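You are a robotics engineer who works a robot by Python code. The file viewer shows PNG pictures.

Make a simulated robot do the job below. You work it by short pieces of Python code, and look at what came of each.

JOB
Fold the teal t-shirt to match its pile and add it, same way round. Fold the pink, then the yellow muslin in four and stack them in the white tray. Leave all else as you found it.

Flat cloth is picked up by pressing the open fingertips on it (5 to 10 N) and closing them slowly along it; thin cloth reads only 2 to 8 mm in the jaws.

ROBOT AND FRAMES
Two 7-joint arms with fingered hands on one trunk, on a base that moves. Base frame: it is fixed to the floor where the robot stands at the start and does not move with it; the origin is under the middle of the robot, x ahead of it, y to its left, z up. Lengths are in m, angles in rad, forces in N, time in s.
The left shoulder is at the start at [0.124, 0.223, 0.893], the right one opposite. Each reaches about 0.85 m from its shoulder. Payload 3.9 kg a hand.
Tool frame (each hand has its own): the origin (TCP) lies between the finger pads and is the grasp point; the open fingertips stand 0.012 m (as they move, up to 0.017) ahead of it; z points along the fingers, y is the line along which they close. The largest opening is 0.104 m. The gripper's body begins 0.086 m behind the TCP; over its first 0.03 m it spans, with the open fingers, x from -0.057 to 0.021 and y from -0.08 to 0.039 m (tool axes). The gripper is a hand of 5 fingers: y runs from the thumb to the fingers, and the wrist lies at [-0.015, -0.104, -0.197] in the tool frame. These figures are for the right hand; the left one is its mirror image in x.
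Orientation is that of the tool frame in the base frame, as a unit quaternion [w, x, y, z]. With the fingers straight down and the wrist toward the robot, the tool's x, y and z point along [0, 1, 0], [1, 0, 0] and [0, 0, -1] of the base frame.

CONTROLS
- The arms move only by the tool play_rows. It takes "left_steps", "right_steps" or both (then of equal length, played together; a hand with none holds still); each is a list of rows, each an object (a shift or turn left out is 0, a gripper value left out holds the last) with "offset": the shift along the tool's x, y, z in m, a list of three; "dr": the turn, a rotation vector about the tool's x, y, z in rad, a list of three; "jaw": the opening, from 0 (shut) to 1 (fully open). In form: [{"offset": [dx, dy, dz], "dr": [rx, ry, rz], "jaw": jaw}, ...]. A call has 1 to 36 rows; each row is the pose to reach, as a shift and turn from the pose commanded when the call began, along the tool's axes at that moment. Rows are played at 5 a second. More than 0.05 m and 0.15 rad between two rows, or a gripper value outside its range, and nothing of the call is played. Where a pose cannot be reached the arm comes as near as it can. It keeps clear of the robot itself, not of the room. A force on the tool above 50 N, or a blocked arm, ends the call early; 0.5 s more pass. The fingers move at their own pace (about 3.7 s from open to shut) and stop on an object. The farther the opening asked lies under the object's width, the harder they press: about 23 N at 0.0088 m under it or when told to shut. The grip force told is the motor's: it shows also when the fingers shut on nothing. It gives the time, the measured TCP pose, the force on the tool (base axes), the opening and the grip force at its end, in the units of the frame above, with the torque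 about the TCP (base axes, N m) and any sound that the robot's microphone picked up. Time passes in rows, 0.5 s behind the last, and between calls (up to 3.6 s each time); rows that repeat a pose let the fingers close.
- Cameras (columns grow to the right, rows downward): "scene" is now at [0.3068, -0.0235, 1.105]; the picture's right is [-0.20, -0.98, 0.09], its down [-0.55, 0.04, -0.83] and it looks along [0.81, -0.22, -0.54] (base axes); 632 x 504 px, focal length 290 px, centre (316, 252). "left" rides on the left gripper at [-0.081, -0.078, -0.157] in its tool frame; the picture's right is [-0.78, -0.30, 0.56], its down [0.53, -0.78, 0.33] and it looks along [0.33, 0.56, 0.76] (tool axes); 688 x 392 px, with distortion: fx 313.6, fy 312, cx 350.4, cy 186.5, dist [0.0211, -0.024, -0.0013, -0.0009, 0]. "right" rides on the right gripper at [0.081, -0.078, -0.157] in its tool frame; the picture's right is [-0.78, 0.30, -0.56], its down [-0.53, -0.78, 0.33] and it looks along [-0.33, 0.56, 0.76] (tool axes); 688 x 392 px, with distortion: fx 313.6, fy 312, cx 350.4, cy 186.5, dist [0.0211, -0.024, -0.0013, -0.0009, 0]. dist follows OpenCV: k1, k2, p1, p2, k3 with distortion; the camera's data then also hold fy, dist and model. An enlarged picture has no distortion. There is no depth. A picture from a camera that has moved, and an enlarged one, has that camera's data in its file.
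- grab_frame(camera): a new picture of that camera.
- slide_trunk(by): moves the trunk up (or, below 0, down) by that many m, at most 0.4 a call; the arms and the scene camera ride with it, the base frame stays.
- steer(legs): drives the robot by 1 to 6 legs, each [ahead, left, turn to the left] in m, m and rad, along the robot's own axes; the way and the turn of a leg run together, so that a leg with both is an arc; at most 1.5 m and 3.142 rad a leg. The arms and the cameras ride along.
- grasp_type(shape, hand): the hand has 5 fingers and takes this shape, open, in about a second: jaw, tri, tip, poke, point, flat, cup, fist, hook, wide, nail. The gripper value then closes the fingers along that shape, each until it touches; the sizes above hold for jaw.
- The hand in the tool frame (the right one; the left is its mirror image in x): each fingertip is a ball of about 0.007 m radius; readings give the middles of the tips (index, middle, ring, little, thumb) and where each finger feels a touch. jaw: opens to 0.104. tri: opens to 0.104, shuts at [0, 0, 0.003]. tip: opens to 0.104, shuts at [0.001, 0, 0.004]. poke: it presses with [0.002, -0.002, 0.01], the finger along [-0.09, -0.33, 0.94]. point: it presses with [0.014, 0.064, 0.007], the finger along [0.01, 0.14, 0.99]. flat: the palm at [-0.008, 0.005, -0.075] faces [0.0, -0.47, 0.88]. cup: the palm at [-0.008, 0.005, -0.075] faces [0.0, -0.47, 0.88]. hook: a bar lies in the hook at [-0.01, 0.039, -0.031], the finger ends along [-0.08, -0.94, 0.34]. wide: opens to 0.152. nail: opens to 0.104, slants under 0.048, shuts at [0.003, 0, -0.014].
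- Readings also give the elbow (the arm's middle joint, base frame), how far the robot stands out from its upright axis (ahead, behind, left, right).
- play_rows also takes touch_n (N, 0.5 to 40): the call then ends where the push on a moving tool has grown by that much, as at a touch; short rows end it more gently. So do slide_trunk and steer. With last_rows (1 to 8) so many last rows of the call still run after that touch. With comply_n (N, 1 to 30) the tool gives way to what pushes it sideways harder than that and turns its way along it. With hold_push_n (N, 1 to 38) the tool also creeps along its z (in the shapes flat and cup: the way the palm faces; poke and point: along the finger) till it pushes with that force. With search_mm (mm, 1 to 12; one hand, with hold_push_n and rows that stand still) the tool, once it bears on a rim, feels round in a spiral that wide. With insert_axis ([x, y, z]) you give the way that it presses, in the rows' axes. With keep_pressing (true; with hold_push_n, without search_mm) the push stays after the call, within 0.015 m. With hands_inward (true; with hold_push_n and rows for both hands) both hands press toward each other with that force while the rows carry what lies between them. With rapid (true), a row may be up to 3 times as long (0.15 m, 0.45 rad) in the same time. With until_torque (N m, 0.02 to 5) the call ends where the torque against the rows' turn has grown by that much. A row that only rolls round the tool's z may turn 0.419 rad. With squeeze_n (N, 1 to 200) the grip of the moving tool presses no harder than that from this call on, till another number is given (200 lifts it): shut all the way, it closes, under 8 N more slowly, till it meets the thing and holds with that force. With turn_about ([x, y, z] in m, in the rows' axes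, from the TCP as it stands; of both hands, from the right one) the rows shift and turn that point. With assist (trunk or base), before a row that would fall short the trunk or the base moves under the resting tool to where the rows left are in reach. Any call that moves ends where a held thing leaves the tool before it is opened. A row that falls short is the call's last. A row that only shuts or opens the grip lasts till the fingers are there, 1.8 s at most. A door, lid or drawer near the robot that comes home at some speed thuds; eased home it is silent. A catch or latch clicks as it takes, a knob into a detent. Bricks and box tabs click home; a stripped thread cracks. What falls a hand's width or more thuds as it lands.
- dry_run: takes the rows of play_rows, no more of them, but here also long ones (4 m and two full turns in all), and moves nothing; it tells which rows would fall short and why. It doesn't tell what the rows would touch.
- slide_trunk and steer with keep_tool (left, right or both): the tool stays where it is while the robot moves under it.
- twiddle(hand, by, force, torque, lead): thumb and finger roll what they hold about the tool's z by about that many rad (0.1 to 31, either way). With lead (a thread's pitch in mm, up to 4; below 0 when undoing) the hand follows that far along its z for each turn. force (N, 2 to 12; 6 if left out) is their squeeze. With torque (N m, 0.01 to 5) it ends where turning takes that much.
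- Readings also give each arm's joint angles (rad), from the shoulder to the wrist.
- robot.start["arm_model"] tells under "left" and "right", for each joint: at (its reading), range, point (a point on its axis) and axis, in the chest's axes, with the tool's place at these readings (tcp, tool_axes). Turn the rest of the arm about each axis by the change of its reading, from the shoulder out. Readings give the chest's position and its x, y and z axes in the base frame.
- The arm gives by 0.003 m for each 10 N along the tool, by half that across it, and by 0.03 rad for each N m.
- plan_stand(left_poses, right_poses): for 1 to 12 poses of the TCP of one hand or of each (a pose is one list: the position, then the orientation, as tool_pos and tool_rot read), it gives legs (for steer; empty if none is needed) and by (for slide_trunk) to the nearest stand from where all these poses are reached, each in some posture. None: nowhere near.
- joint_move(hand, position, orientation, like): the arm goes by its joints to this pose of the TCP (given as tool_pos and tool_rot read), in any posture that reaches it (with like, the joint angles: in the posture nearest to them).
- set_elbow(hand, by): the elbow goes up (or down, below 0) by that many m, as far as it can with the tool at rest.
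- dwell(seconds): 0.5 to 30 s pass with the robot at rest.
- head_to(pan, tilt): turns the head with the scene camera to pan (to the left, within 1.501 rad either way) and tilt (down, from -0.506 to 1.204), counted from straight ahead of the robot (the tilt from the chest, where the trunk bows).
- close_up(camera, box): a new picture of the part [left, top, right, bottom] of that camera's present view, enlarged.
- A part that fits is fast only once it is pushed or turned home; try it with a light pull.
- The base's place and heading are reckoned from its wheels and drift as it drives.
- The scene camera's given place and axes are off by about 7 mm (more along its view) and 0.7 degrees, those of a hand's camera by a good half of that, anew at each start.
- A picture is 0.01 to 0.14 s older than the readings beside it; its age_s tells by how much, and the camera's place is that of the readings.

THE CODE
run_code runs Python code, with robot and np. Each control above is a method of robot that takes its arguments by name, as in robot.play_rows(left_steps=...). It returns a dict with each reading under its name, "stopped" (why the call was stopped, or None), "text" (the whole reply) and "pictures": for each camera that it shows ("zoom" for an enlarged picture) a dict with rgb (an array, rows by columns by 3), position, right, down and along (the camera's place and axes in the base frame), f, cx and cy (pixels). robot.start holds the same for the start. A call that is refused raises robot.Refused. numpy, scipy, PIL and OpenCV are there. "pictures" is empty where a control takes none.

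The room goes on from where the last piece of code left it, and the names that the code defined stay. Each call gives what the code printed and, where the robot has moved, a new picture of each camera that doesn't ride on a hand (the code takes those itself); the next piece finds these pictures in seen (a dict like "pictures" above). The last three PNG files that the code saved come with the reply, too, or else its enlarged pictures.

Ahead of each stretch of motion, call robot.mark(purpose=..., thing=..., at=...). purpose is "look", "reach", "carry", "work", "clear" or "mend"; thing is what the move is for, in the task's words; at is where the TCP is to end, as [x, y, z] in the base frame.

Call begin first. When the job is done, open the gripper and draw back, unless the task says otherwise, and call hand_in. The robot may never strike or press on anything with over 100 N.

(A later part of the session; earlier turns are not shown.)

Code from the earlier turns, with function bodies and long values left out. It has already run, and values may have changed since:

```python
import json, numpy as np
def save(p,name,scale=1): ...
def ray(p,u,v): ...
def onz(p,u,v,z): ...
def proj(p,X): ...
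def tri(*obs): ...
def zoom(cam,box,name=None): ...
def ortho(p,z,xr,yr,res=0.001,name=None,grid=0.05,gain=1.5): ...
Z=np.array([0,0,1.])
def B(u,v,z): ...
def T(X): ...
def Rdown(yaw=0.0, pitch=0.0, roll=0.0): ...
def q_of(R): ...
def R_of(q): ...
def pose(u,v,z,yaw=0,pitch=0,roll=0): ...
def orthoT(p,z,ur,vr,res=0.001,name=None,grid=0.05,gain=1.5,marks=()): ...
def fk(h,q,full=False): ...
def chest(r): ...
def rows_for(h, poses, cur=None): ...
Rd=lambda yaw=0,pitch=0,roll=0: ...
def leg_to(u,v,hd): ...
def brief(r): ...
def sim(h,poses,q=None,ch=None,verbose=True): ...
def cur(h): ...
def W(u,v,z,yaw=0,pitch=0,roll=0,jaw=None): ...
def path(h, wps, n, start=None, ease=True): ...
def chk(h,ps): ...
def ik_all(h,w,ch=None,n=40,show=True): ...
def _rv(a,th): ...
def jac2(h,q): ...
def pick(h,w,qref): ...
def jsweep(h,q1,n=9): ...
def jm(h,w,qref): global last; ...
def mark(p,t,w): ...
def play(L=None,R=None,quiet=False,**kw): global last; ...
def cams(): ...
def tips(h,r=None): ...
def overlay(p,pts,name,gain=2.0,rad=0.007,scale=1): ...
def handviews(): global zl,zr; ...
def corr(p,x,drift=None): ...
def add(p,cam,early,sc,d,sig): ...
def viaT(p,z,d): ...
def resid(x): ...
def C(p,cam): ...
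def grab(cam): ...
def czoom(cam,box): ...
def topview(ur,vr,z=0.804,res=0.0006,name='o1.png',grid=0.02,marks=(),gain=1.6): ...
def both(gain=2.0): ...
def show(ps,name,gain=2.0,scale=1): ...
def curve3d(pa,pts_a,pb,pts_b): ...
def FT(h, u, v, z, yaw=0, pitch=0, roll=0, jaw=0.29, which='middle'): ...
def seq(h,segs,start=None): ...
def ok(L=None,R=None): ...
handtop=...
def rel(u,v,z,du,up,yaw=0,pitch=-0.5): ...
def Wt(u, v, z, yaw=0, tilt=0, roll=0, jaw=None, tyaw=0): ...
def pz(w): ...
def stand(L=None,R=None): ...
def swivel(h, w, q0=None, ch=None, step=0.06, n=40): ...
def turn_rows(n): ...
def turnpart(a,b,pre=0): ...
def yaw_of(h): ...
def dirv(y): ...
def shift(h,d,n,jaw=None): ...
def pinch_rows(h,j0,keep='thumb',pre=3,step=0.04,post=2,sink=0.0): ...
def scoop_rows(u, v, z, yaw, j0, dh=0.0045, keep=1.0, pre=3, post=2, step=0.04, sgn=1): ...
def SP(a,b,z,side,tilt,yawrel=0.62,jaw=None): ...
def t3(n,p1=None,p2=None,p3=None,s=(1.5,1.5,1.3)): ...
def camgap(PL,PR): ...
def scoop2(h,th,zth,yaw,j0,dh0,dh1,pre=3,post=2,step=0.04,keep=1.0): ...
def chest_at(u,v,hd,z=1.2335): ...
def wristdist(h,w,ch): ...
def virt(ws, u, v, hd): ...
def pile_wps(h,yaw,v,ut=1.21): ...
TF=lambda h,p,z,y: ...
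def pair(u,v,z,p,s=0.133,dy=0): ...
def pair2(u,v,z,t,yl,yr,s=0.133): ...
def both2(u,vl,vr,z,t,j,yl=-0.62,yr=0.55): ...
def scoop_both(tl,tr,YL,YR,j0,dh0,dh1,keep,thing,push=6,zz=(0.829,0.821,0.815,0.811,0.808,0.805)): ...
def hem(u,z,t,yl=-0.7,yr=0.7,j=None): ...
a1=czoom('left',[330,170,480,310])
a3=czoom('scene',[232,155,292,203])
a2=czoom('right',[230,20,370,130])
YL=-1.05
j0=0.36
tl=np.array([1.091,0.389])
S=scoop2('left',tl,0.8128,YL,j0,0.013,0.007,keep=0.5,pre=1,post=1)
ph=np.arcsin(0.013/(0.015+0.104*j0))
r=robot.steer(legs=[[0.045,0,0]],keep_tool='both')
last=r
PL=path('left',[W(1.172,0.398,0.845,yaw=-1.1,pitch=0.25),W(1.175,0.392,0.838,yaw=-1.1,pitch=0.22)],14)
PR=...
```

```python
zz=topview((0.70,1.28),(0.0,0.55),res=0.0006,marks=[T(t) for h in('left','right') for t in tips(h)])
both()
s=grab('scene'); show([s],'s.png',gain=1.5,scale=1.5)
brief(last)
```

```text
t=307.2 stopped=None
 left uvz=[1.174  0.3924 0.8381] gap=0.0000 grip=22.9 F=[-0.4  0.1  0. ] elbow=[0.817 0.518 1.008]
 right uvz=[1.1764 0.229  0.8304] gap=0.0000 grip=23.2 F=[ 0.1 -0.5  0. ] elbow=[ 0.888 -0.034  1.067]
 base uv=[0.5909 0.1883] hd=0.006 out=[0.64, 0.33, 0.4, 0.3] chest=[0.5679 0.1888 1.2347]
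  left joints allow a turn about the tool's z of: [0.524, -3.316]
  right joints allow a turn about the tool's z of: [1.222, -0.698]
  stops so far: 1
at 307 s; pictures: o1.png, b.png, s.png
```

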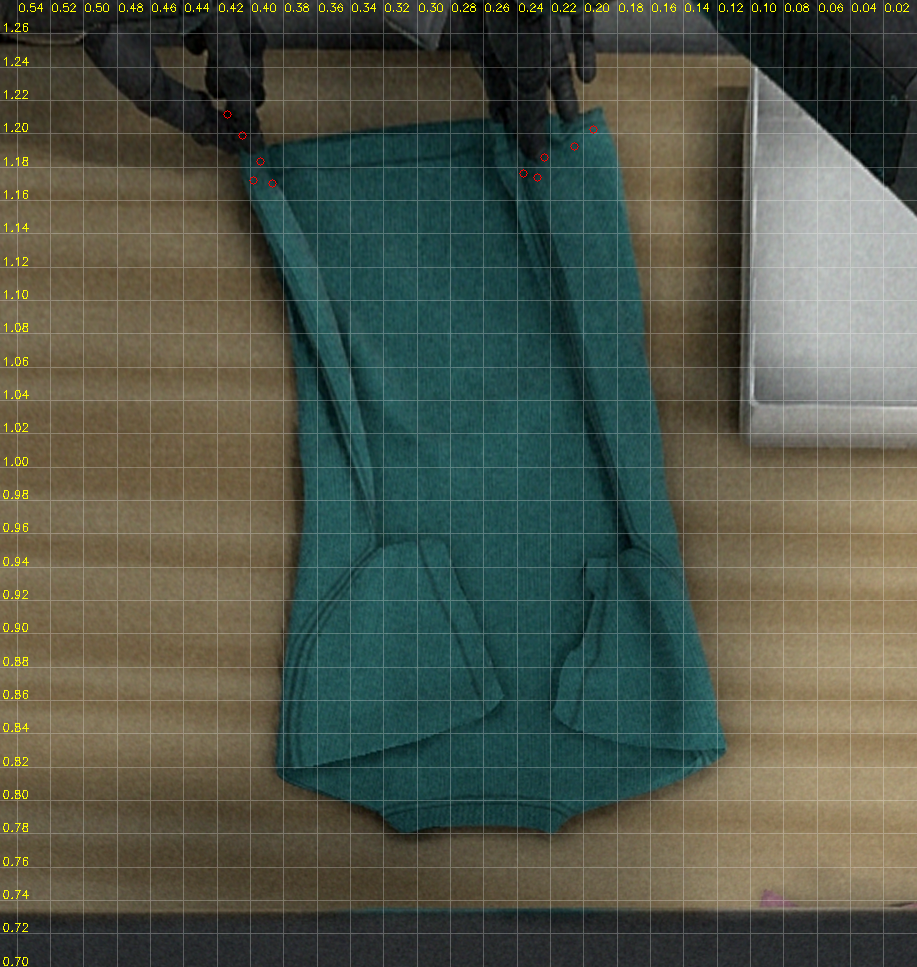

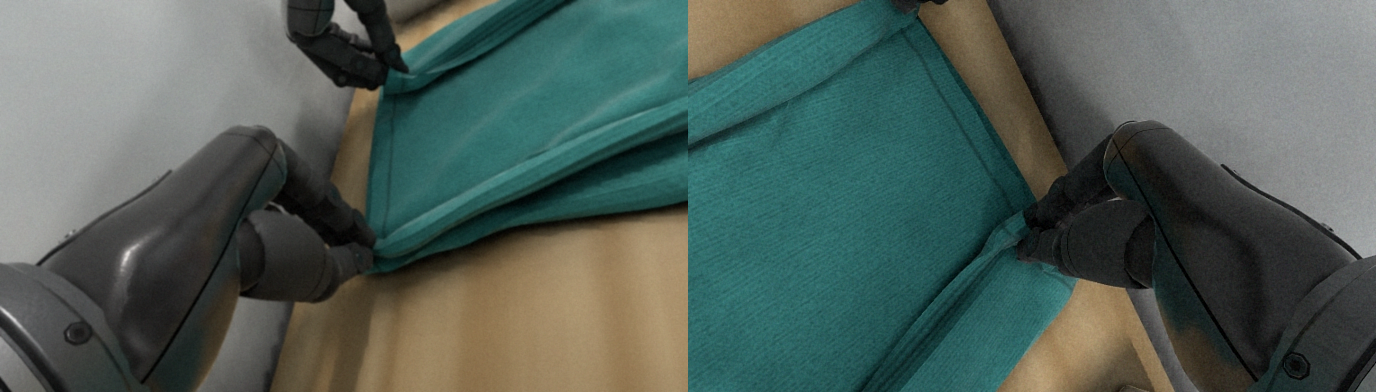

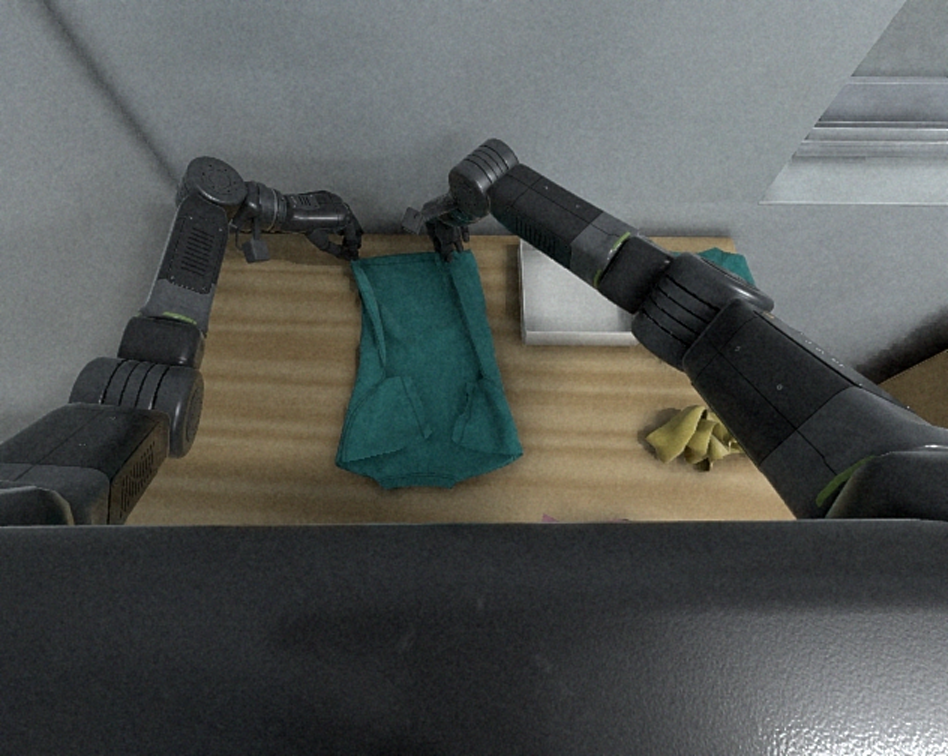

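```python
R=seq('right',[([W(1.176,0.236,0.823,0.6,-0.1)],2)])
R+=[(R[-1][0],R[-1][1],0.22)]
R+=path('right',[W(1.172,0.230,0.86,0.6,-0.1,jaw=0.25),W(1.12,0.15,0.92,0.6,0,jaw=0.3),W(1.05,0.10,0.94,0.6,0,jaw=0.3)],8,start=R[-1])
pl,Rl=cur('left')
L=[(pl,Rl,None)]*6+path('left',[W(1.172,0.358,0.840,-1.1,0.12),W(1.170,0.330,0.826,-1.1,0.0)],5)
print(chk('left',L),chk('right',R),ok(L,R)); print(camgap(L,R)); _=sim('left',L)
```

```text
(np.float64(0.0183), 0.065) (np.float64(0.0483), 0.038) True
[[0.199 0.195 0.195 0.198 0.208 0.234 0.266 0.283 0.286 0.29  0.297]
 [0.16  0.157 0.157 0.158 0.165 0.189 0.223 0.247 0.26  0.273 0.283]]
left maxerr 0.0000 elbow max v 0.518 min z 1.008 wrist max v 0.528 end elbow [0.838 0.483 1.013] q [ 0.76  0.24 -0.42  1.    0.97 -1.26 -0.95]
at 307 s; pictures: scene
```

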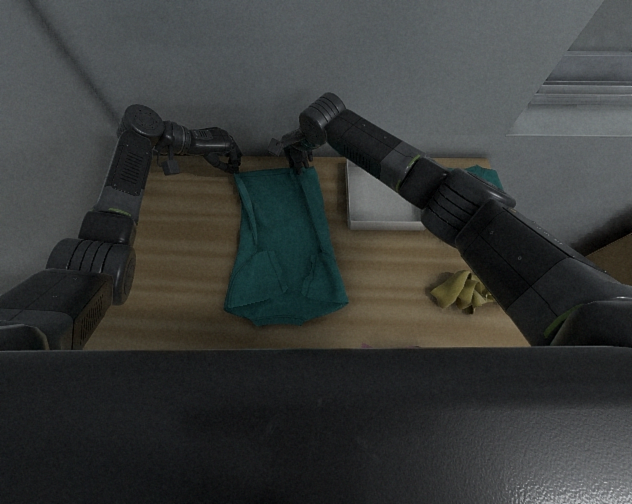

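```python
mark('work','teal t-shirt',L[-1]); r=play(L,R)
zz=topview((0.70,1.28),(0.0,0.55),res=0.0006,marks=[T(t) for h in('left',) for t in tips(h)])
both()
```

```text
t=311.1 stopped=None
 left uvz=[1.1698 0.3294 0.8269] gap=0.0000 grip=23.0 F=[-0.2  0.4  0.2] elbow=[0.835 0.483 1.013]
 right uvz=[1.0514 0.0996 0.9404] gap=0.0300 grip=0.1 F=[ 0.   0.  -0.1] elbow=[ 0.82  -0.225  1.074]
 base uv=[0.5909 0.1883] hd=0.006 out=[0.64, 0.33, 0.36, 0.49] chest=[0.567  0.1869 1.2356]
  left joints allow a turn about the tool's z of: [0.524, -2.793]
  right joints allow a turn about the tool's z of: [2.443, -3.316]
  stops so far: 1
at 311 s; pictures: scene, o1.png, b.png
```

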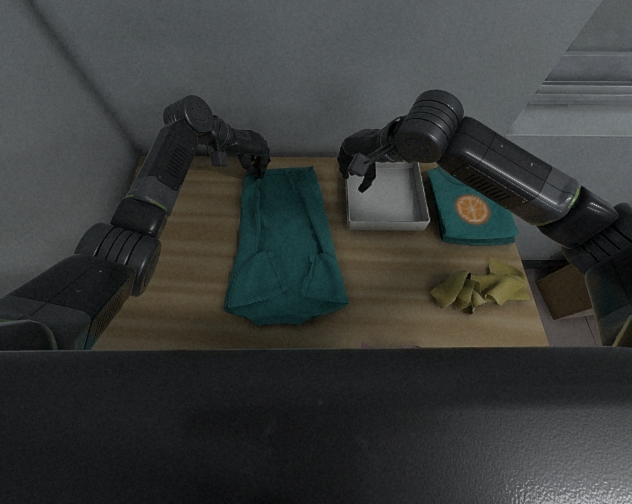

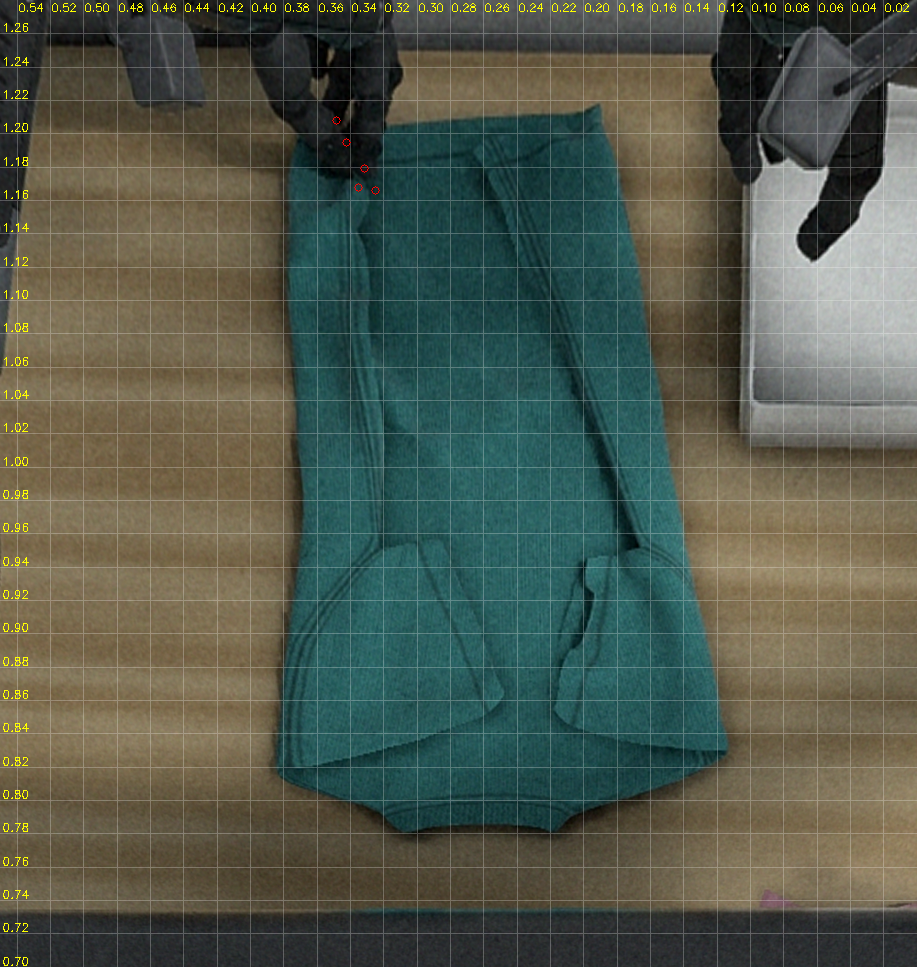

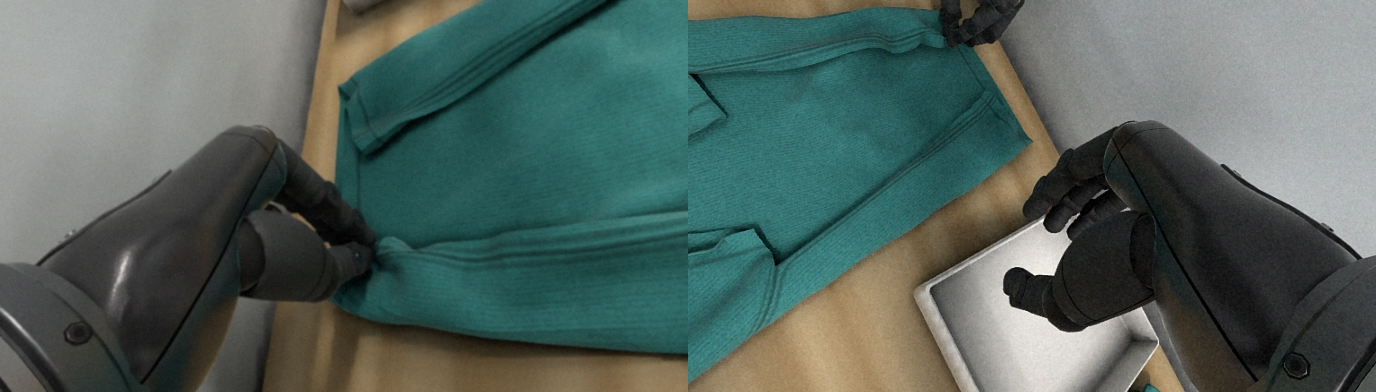

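```python
L=seq('left',[([W(1.174,0.309,0.823,-1.1,-0.05)],3)])
L+=[(L[-1][0],L[-1][1],0.22)]
L+=path('left',[W(1.171,0.314,0.86,-1.1,-0.05,jaw=0.25),W(1.11,0.34,0.91,-1.1,0,jaw=0.3),W(1.03,0.36,0.92,-1.1,0,jaw=0.3)],8,start=L[-1])
print(chk('left',L),ok(L)); _=sim('left',L)
```

```text
(np.float64(0.0414), 0.024) True
left maxerr 0.0002 elbow max v 0.561 min z 0.980 wrist max v 0.460 end elbow [0.746 0.561 0.98 ] q [ 0.45  0.49 -0.28  1.85  1.04 -1.56 -0.57]
at 311 s; pictures: scene
```

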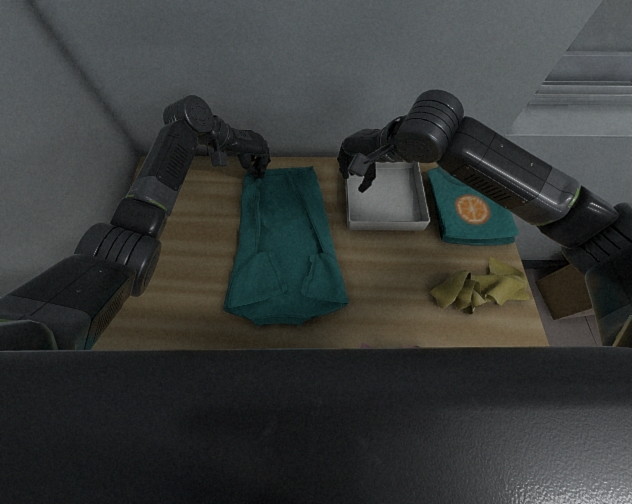

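```python
mark('work','teal t-shirt',L[2]); r=play(L,None)
robot.mark(purpose='reach',thing='teal t-shirt',at=[float(a) for a in B(0.92,0.10,0.94)])
r=robot.steer(legs=[leg_to(0.46,0.188,0.0)]); last=r; brief(r)
zz=topview((0.70,1.28),(0.0,0.55),res=0.0006)
both()
```

```text
t=314.7 stopped=None
 left uvz=[1.0302 0.3607 0.9205] gap=0.0312 grip=0.1 F=[-0.2  0.4  0. ] elbow=[0.746 0.563 0.982]
 right uvz=[1.0514 0.1    0.9405] gap=0.0300 grip=0.1 F=[ 0.3  0.1 -0.1] elbow=[ 0.82  -0.224  1.074]
 base uv=[0.5909 0.1883] hd=0.006 out=[0.52, 0.33, 0.45, 0.49] chest=[0.5663 0.1873 1.2356]
  left joints allow a turn about the tool's z of: [2.793, -2.094]
  stops so far: 1
t=316.6 stopped=None
 left uvz=[0.9037 0.3572 0.9204] gap=0.0312 grip=0.1 F=[-0.5  0.2 -0.2] elbow=[0.621 0.561 0.982]
 right uvz=[0.923  0.0964 0.9404] gap=0.0300 grip=0.0 F=[ 0.  -0.1 -0.5] elbow=[ 0.69  -0.227  1.074]
 base uv=[0.4643 0.1867] hd=-0.012 out=[0.52, 0.33, 0.45, 0.49] chest=[0.4385 0.1871 1.2356]
  stops so far: 1
at 317 s; pictures: scene, o1.png, b.png
```

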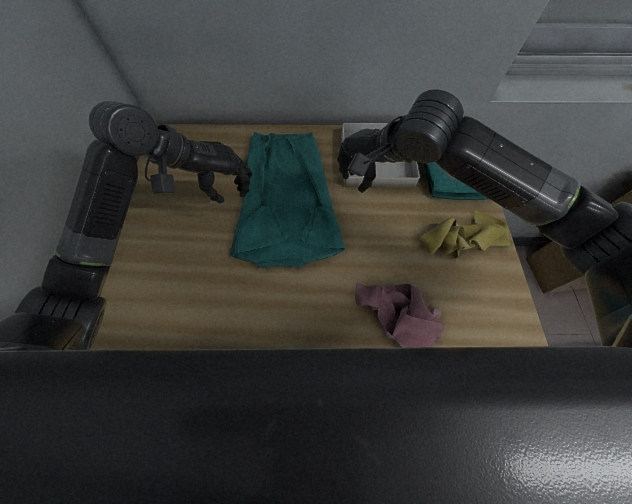

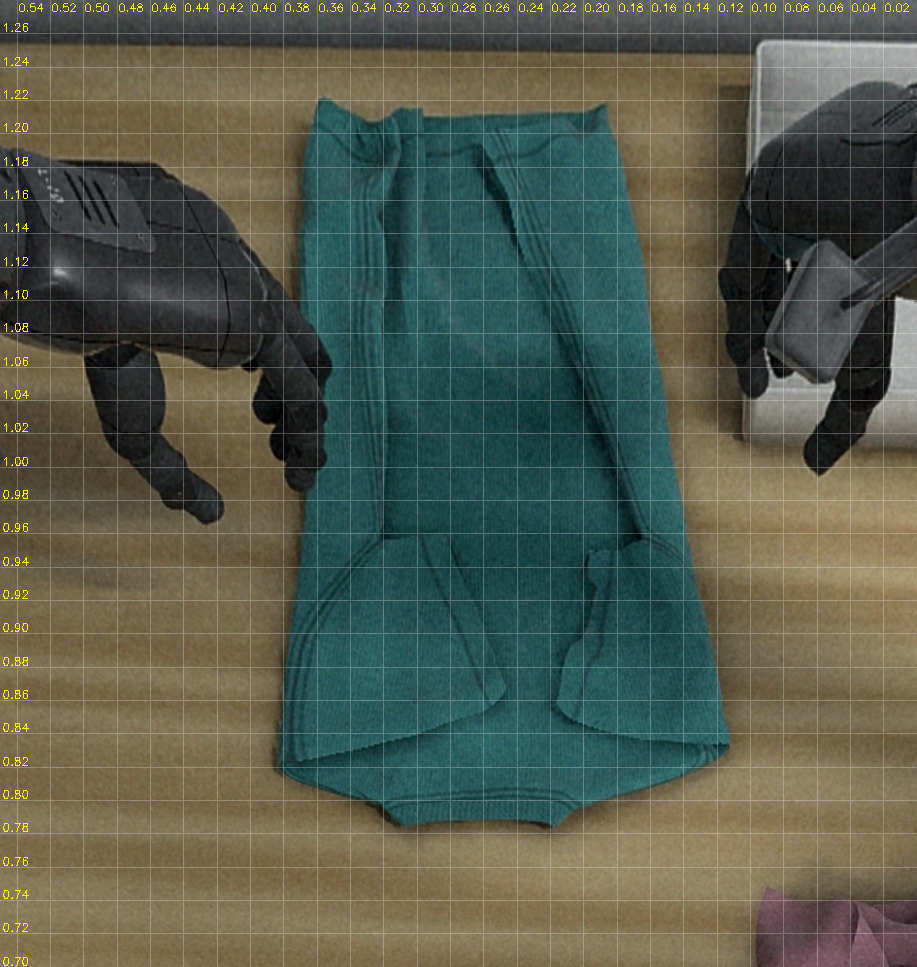

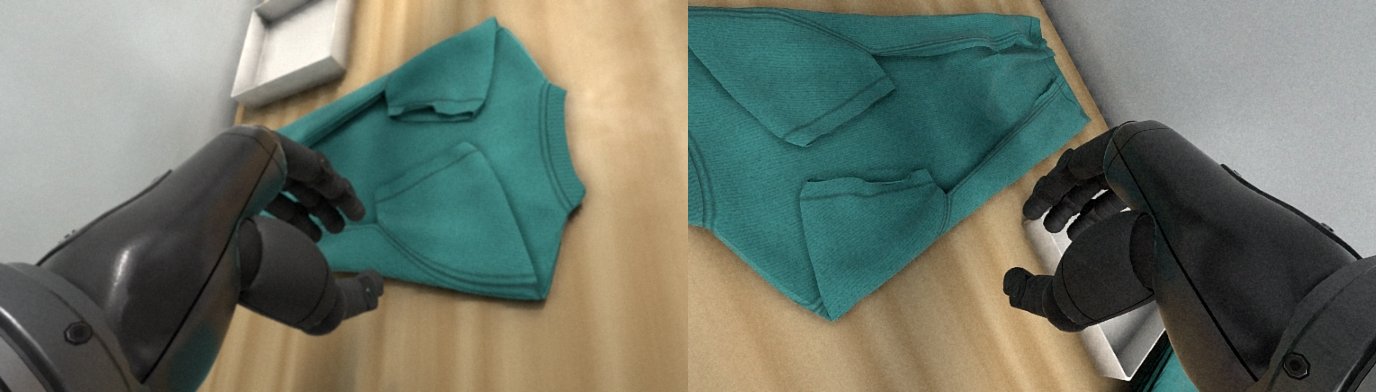

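```python
zl=czoom('left',[360,60,540,240]); zr=czoom('right',[70,70,290,290])
show([zl,zr],'z.png',gain=2.0)
print(zl['rgb'].shape,zr['rgb'].shape)
```

```text
(389, 688, 3) (389, 688, 3)
at 317 s; pictures: z.png
```

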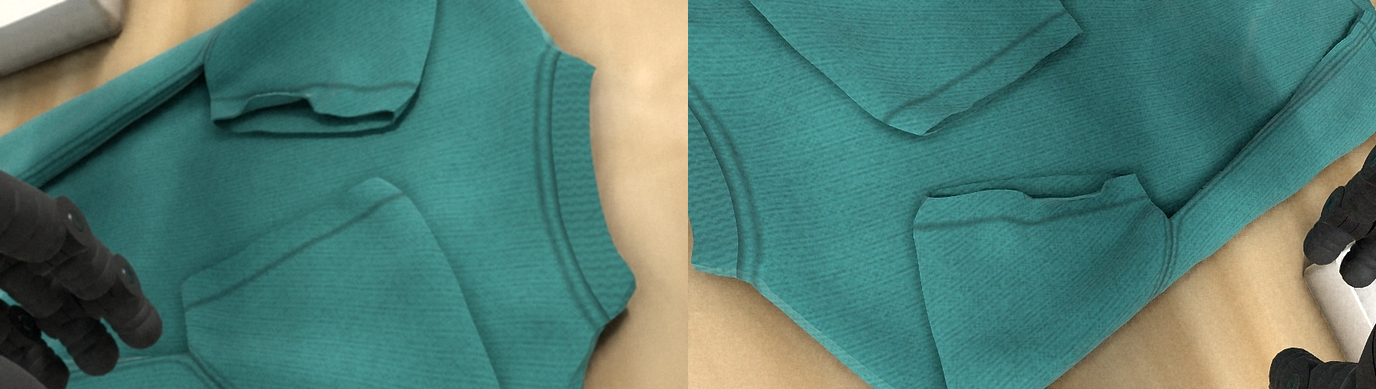

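```python
pts={'R sleeve near corner':((393,112),(929-688,196)),'R sleeve far corner':((213,120),(1136-688,174)),'R step':((309,97),(1032-688,198)),'R armpit':((204,64),(1172-688,219)),
'L sleeve near corner':((375,178),(925-688,135)),'L sleeve far corner':((184,281),(1083-688,32)),'collar R base':((556,48),(752-688,282))}
for k,(a,b) in pts.items():
    X,e=tri((zl,*a),(zr,*b)); print(k,T(X),e)
```

```text
R sleeve near corner [0.8544 0.216  0.81  ] [0.0025, 0.0025]
R sleeve far corner [0.944  0.1948 0.8097] [0.0012, 0.0012]
R step [0.8908 0.1994 0.8135] [0.0022, 0.0022]
R armpit [0.9475 0.1631 0.8158] [0.0013, 0.0013]
L sleeve near corner [0.864  0.2451 0.8079] [0.0022, 0.0022]
L sleeve far corner [0.955  0.2821 0.8111] [0.0009, 0.0009]
collar R base [0.7925 0.2036 0.8087] [0.0029, 0.0029]
at 317 s; pictures: none, as the robot has not moved
```

```python
def edgepinch(h,th,zth,zf,yaw,j0,keep=0.0,step=0.04,post=2,zf1=None):
    # thumb starts at th; keep=0: thumb stays, fingers come; keep=1: fingers stay
    d=dirv(yaw); out=[]; js=[j0]+list(np.arange(j0-step,0.065,-step))+[0]*(1+post); sp0=0.015+0.104*j0
    for j in js:
        je=max(j,0.04); sp=0.015+0.104*je; z=zf if zf1 is None else zf+(zf1-zf)*(j0-je)/(j0-0.04)
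        p=np.array(th)+d*(sp0-sp)*keep; w=FT(h,p[0],p[1],zth,yaw=yaw,pitch=np.arcsin((z-zth+0.001)/sp),jaw=je,which='thumb'); out.append((w[0],w[1],j))
    return out
E=edgepinch('left',(0.872,0.291),0.8128,0.814,-1.18,0.33)
up=(E[0][0]+Z*0.025,E[0][1],0.33)
L=path('left',[up,(E[0][0]+Z*0.012,E[0][1],0.33)],6)
print(chk('left',L),ok(L+E)); _=sim('left',L+E); pr=cur('right'); print(camgap(L,[(pr[0],pr[1],0)]*len(L)))
mark('reach','teal t-shirt',E[0]); r=play(L,None); print(T(tips('left')))
im=handtop('left',z=0.809,name='o1.png'); both()
```

```text
(np.float64(0.0345), 0.023) True
left maxerr 0.0003 elbow max v 0.553 min z 0.943 wrist max v 0.441 end elbow [0.571 0.527 0.943] q [ 0.25  0.39 -0.4   1.76  0.97 -1.25 -0.74]
[[0.261 0.24  0.223 0.221 0.228 0.234]
 [0.246 0.222 0.202 0.197 0.202 0.209]]
t=318.9 stopped=None
 left uvz=[0.8816 0.2688 0.8284] gap=0.0338 grip=0.1 F=[-0.1  0.2  0.1] elbow=[0.593 0.518 0.948]
 right uvz=[0.9232 0.0961 0.9405] gap=0.0300 grip=0.1 F=[ 0.1 -0.2 -0.2] elbow=[ 0.69  -0.227  1.074]
 base uv=[0.4644 0.1866] hd=-0.012 out=[0.52, 0.33, 0.4, 0.49] chest=[0.4386 0.1866 1.2356]
  left joints allow a turn about the tool's z of: [2.967, -1.396]
  stops so far: 1
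[[0.8851 0.2439 0.8251]
 [0.9003 0.2503 0.8262]
 [0.9165 0.256  0.8296]
 [0.9312 0.26   0.8416]
 [0.8721 0.2917 0.8243]]
at 319 s; pictures: scene, o1.png, b.png
```

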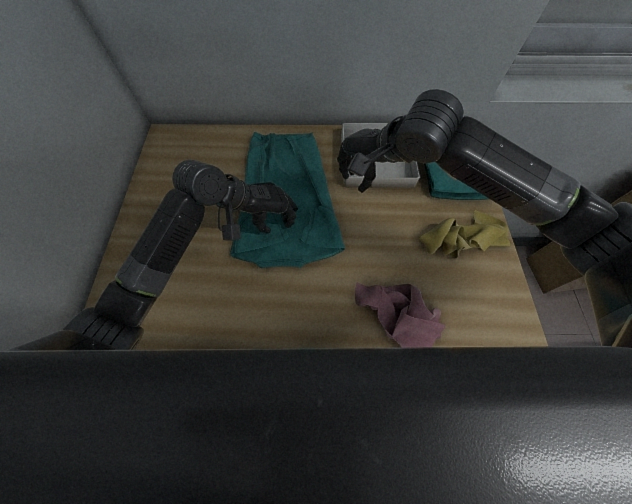

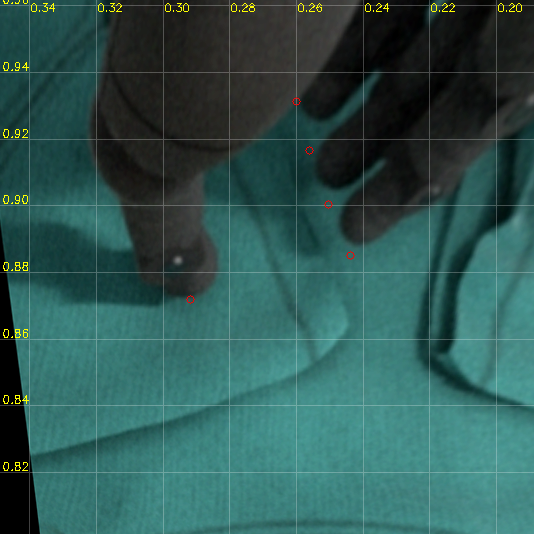

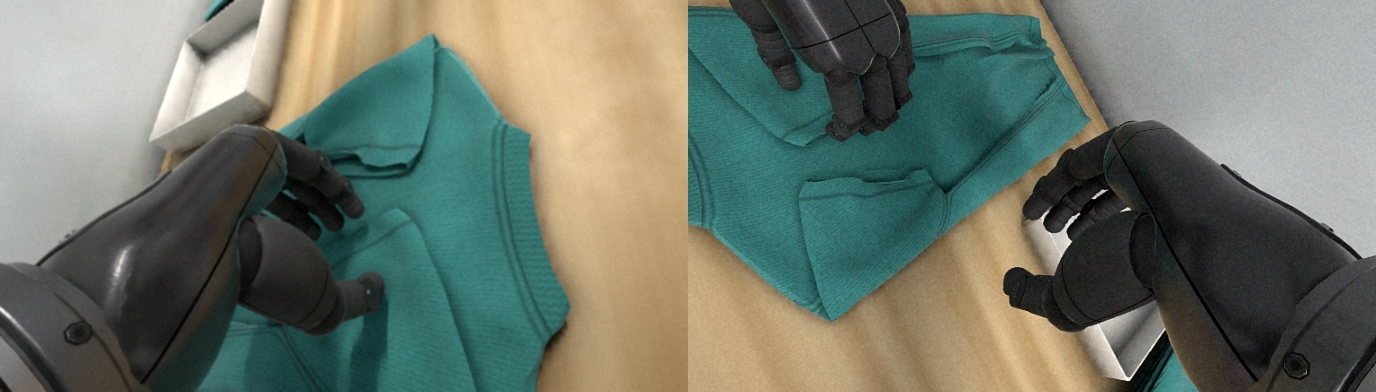

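```python
L=[(E[0][0]+Z*0.004,E[0][1],0.33)]+E
L+=[(L[-1][0]+Z*dz,L[-1][1],0) for dz in(0.006,0.014)]
mark('work','teal t-shirt',L[-1]); r=play(L,None); print(T(tips('left')))
zr=czoom('right',[30,20,290,220]); zl=czoom('left',[280,140,520,330]); show([zl,zr],'z.png')
```

```text
t=322.0 stopped=None
 left uvz=[0.8757 0.282  0.8317] gap=0.0056 grip=22.7 F=[ 0.   0.3 -0.1] elbow=[0.574 0.53  0.946]
 right uvz=[0.9231 0.0962 0.9405] gap=0.0300 grip=0.1 F=[ 0.2 -0.1 -0.1] elbow=[ 0.69  -0.227  1.074]
 base uv=[0.4644 0.1866] hd=-0.012 out=[0.52, 0.33, 0.42, 0.49] chest=[0.4385 0.1867 1.2358]
  left joints allow a turn about the tool's z of: [2.967, -1.396]
  stops so far: 1
[[0.8762 0.2687 0.8292]
 [0.8896 0.2782 0.8298]
 [0.9038 0.288  0.8314]
 [0.9179 0.2935 0.8444]
 [0.8761 0.2836 0.8324]]
at 322 s; pictures: scene, z.png
```

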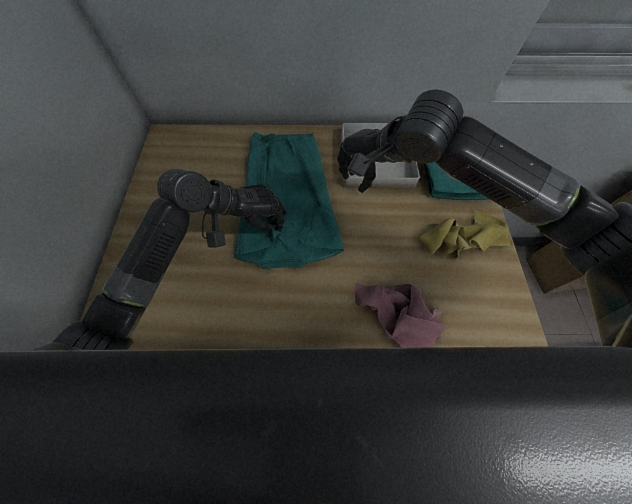

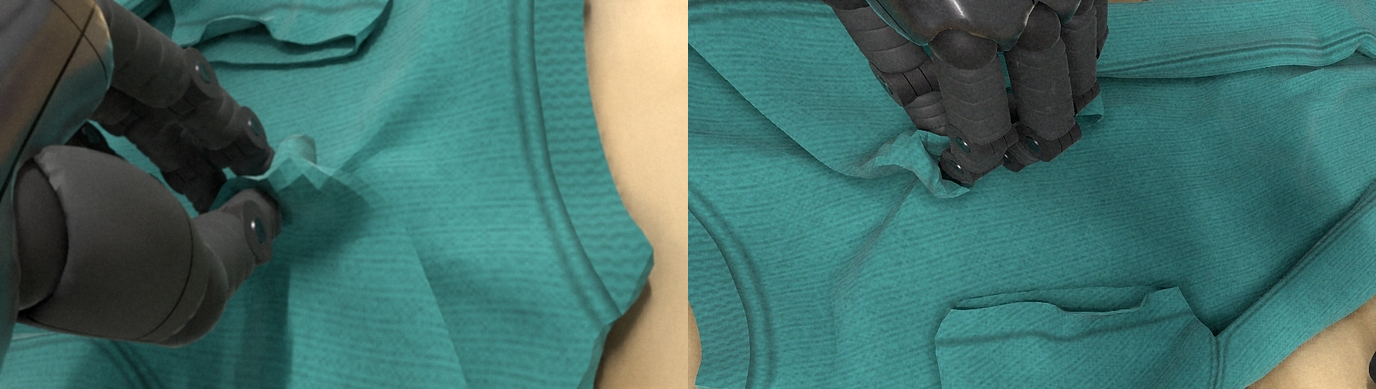

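```python
zz=topview((0.76,1.02),(0.08,0.42),res=0.0004,marks=[T(t) for t in tips('left')],gain=2.0)
zr=czoom('right',[70,60,190,140]); zl=czoom('left',[340,200,460,280]); show([zl,zr],'z.png',gain=2.4)
```

```text
at 323 s; pictures: o1.png, z.png
```

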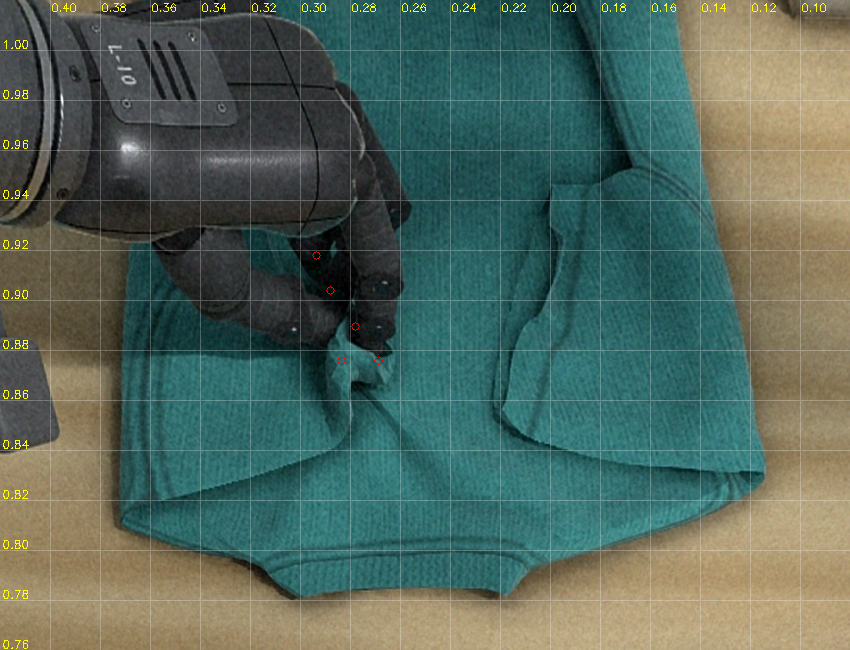

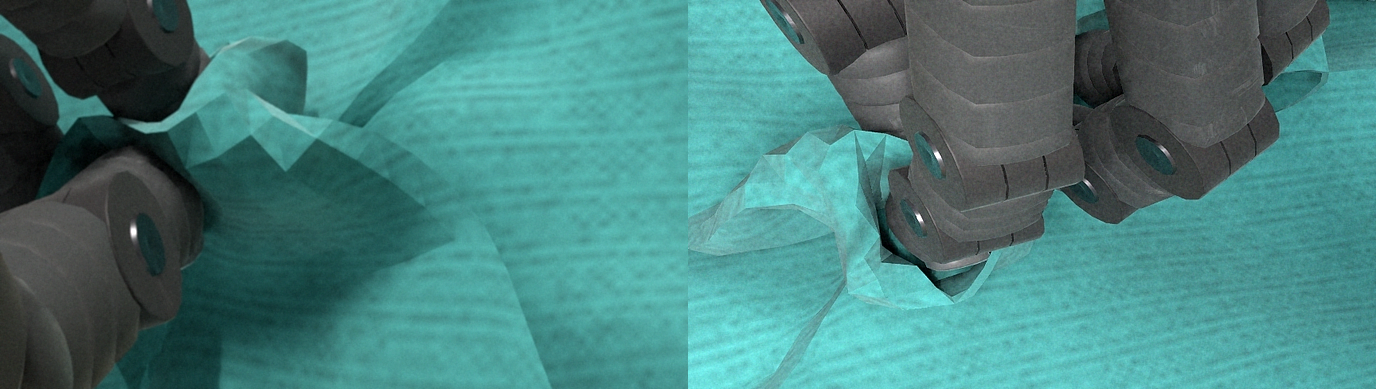

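```python
L=path('left',[W(0.881,0.272,0.843,-1.12,0.1)],2,ease=False)
mark('work','teal t-shirt',L[-1]); r=play(L,None)
zz=topview((0.76,1.02),(0.08,0.42),res=0.0004,marks=[T(t) for t in tips('left')],gain=2.0)
zr=czoom('right',[30,20,290,220]); zl=czoom('left',[280,140,520,330]); show([zl,zr],'z.png')
```

```text
t=323.8 stopped=None
 left uvz=[0.8805 0.2714 0.843 ] gap=0.0030 grip=23.0 F=[-0.1  0.7 -0.1] elbow=[0.58  0.521 0.945]
 right uvz=[0.9232 0.096  0.9405] gap=0.0300 grip=0.0 F=[ 0.2  0.  -0.3] elbow=[ 0.69  -0.227  1.074]
 base uv=[0.4644 0.1866] hd=-0.012 out=[0.52, 0.33, 0.41, 0.49] chest=[0.4386 0.1864 1.2358]
  left joints allow a turn about the tool's z of: [2.967, -1.396]
  stops so far: 1
at 324 s; pictures: scene, o1.png, z.png
```

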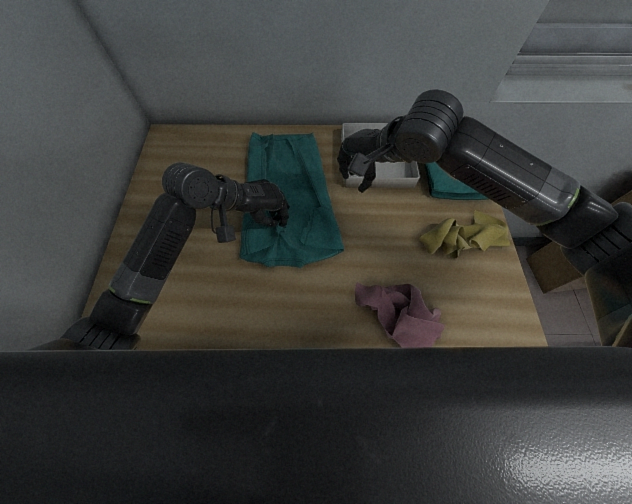

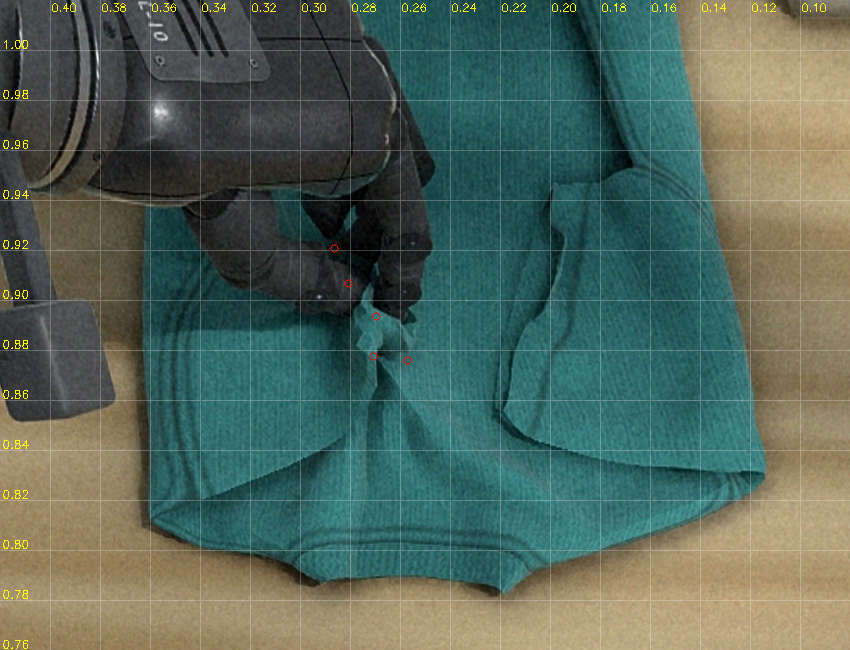

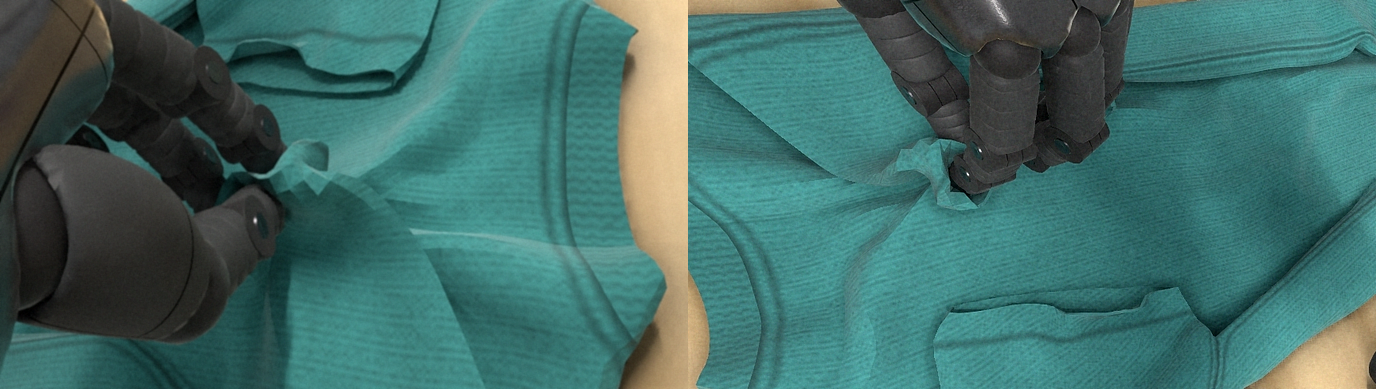

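```python
L=path('left',[W(0.875,0.284,0.826,-1.18,0.08)],3)
L+=[(L[-1][0],L[-1][1],0.24)]
mark('mend','teal t-shirt',L[-1]); r=play(L,None)
zz=topview((0.76,1.02),(0.08,0.42),res=0.0004,marks=[T(t) for t in tips('left')],gain=2.0)
zr=czoom('right',[30,20,290,220]); zl=czoom('left',[280,140,520,330]); show([zl,zr],'z.png'); print(T(tips('left')))
```

```text
t=325.7 stopped=None
 left uvz=[0.8751 0.2847 0.8257] gap=0.0244 grip=0.0 F=[-0.2  0.3  0.1] elbow=[0.576 0.531 0.947]
 right uvz=[0.9231 0.0962 0.9406] gap=0.0300 grip=0.1 F=[ 0.  -0.2 -0.3] elbow=[ 0.69  -0.227  1.074]
 base uv=[0.4644 0.1866] hd=-0.012 out=[0.52, 0.33, 0.42, 0.49] chest=[0.4385 0.1867 1.2358]
  left joints allow a turn about the tool's z of: [2.967, -1.396]
  stops so far: 1
[[0.8769 0.2636 0.8232]
 [0.892  0.2707 0.8242]
 [0.9082 0.2769 0.8275]
 [0.9222 0.2818 0.8397]
 [0.8672 0.304  0.8216]]
at 326 s; pictures: scene, o1.png, z.png
```

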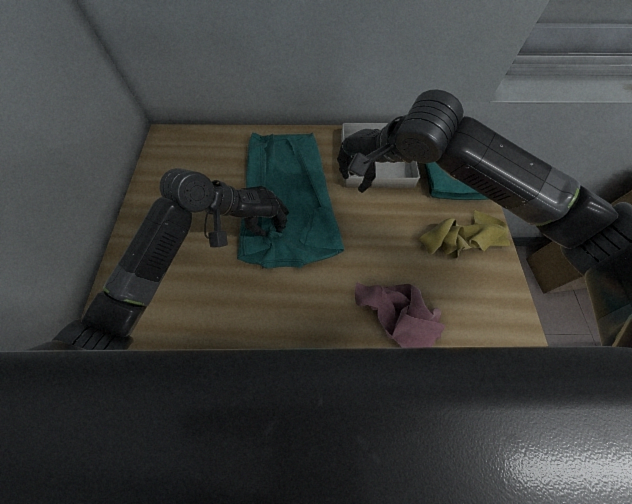

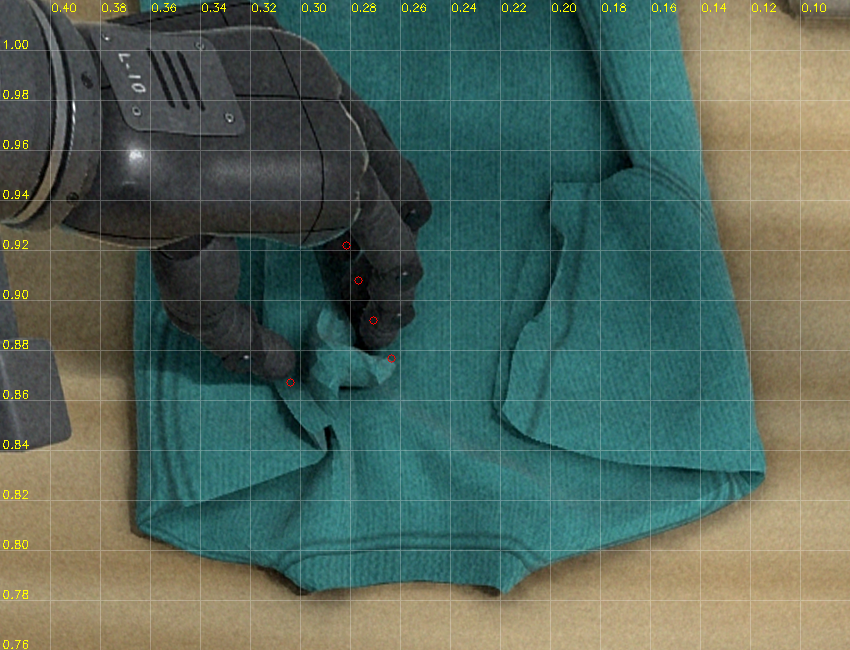

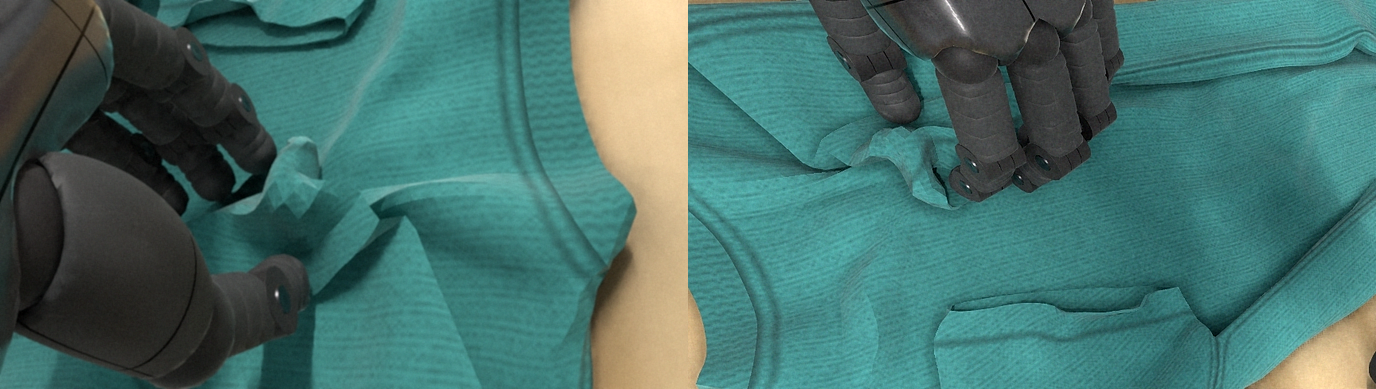

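```python
zr=czoom('right',[60,55,190,145]); zl=czoom('left',[335,195,465,285]); show([zl,zr],'z.png',gain=2.4)
zs=czoom('scene',[240,195,310,255]); show([zs],'s.png',gain=2.6,scale=1.3)
```

```text
at 326 s; pictures: z.png, s.png
```

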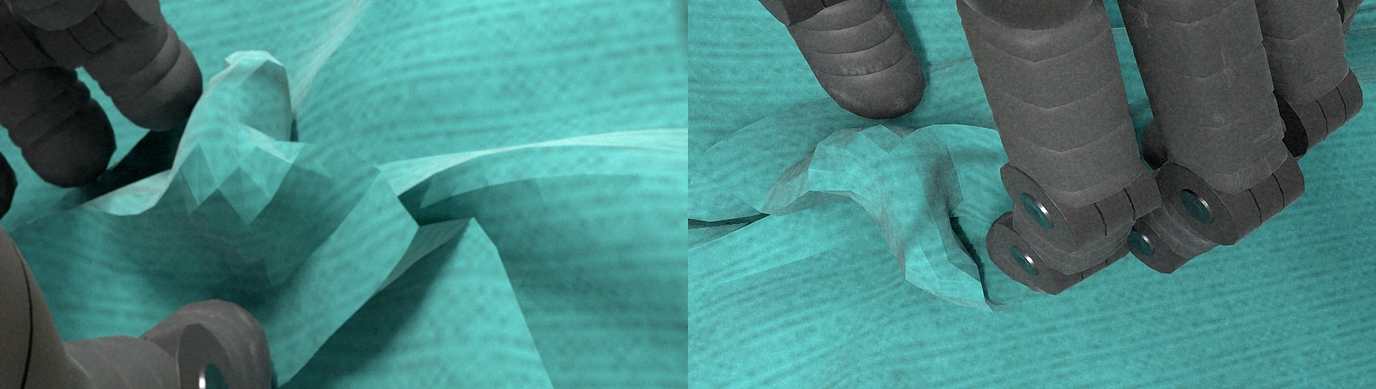

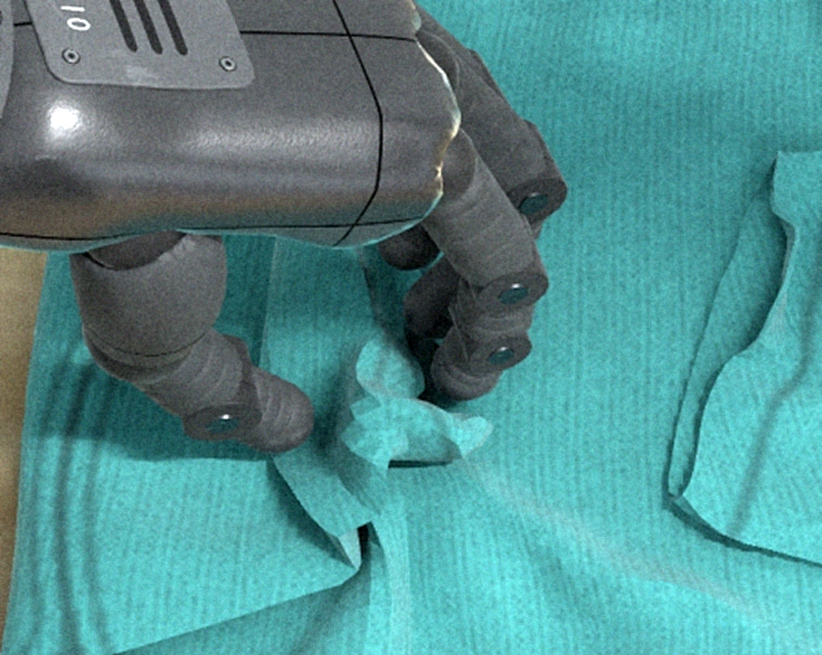

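```python
k=1/1.3
for n,a,b,c in [('tuft near top',(303,144),(809-688,190),(388,466)),('tuft tip',(250,52),(990-688,306),(488,425)),('sleeve edge notch',(378,166),(768-688,213),(370,522)),('tuft top',(248,225),(860-688,128),(342,438))]:
    X,e=tri((zl,*a),(zr,*b),(zs,c[0]*k,c[1]*k)); print(n,T(X),e)
X,e=tri((zl,471,219),(zs,358*k,570*k)); print('low notch',T(X),e)
X,e=tri((zl,115,212),(zs,362*k,375*k)); print('far tuft',T(X),e)
```

```text
tuft near top [0.8486 0.2805 0.8288] [0.0011, 0.0022, 0.0015]
tuft tip [0.8663 0.2605 0.815 ] [0.0003, 0.0015, 0.0016]
sleeve edge notch [0.8417 0.2832 0.8199] [0.0013, 0.0018, 0.0018]
tuft top [0.8578 0.2908 0.8274] [0.0001, 0.0001, 0.0002]
low notch [0.8341 0.2883 0.8119] [0.0001, 0.0001]
far tuft [0.8742 0.2877 0.8306] [0.0022, 0.0022]
at 326 s; pictures: none, as the robot has not moved
```

```python
w=W(0.869,0.283,0.8305,-1.18,0.06)
L=[(w[0],w[1],0.24),(w[0],w[1],0.14),(w[0],w[1],0),(w[0],w[1],0)]+path('left',[W(0.877,0.270,0.842,-1.12,0.06,jaw=0)],2,start=w,ease=False)
mark('mend','teal t-shirt',L[-1]); r=play(L,None)
zz=topview((0.76,1.02),(0.08,0.42),res=0.0004,marks=[T(t) for t in tips('left')],gain=2.0)
zr=czoom('right',[30,20,290,220]); zl=czoom('left',[280,140,520,330]); show([zl,zr],'z.png')
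```

```text
t=327.8 stopped=None
 left uvz=[0.877  0.2695 0.8421] gap=0.0054 grip=23.5 F=[-0.5  0.6  0. ] elbow=[0.585 0.52  0.946]
 right uvz=[0.9232 0.096  0.9405] gap=0.0300 grip=0.0 F=[ 0.2 -0.3 -0.4] elbow=[ 0.69  -0.227  1.074]
 base uv=[0.4644 0.1866] hd=-0.012 out=[0.52, 0.33, 0.4, 0.49] chest=[0.4386 0.1864 1.2358]
  left joints allow a turn about the tool's z of: [2.967, -1.396]
  stops so far: 1
at 328 s; pictures: scene, o1.png, z.png
```

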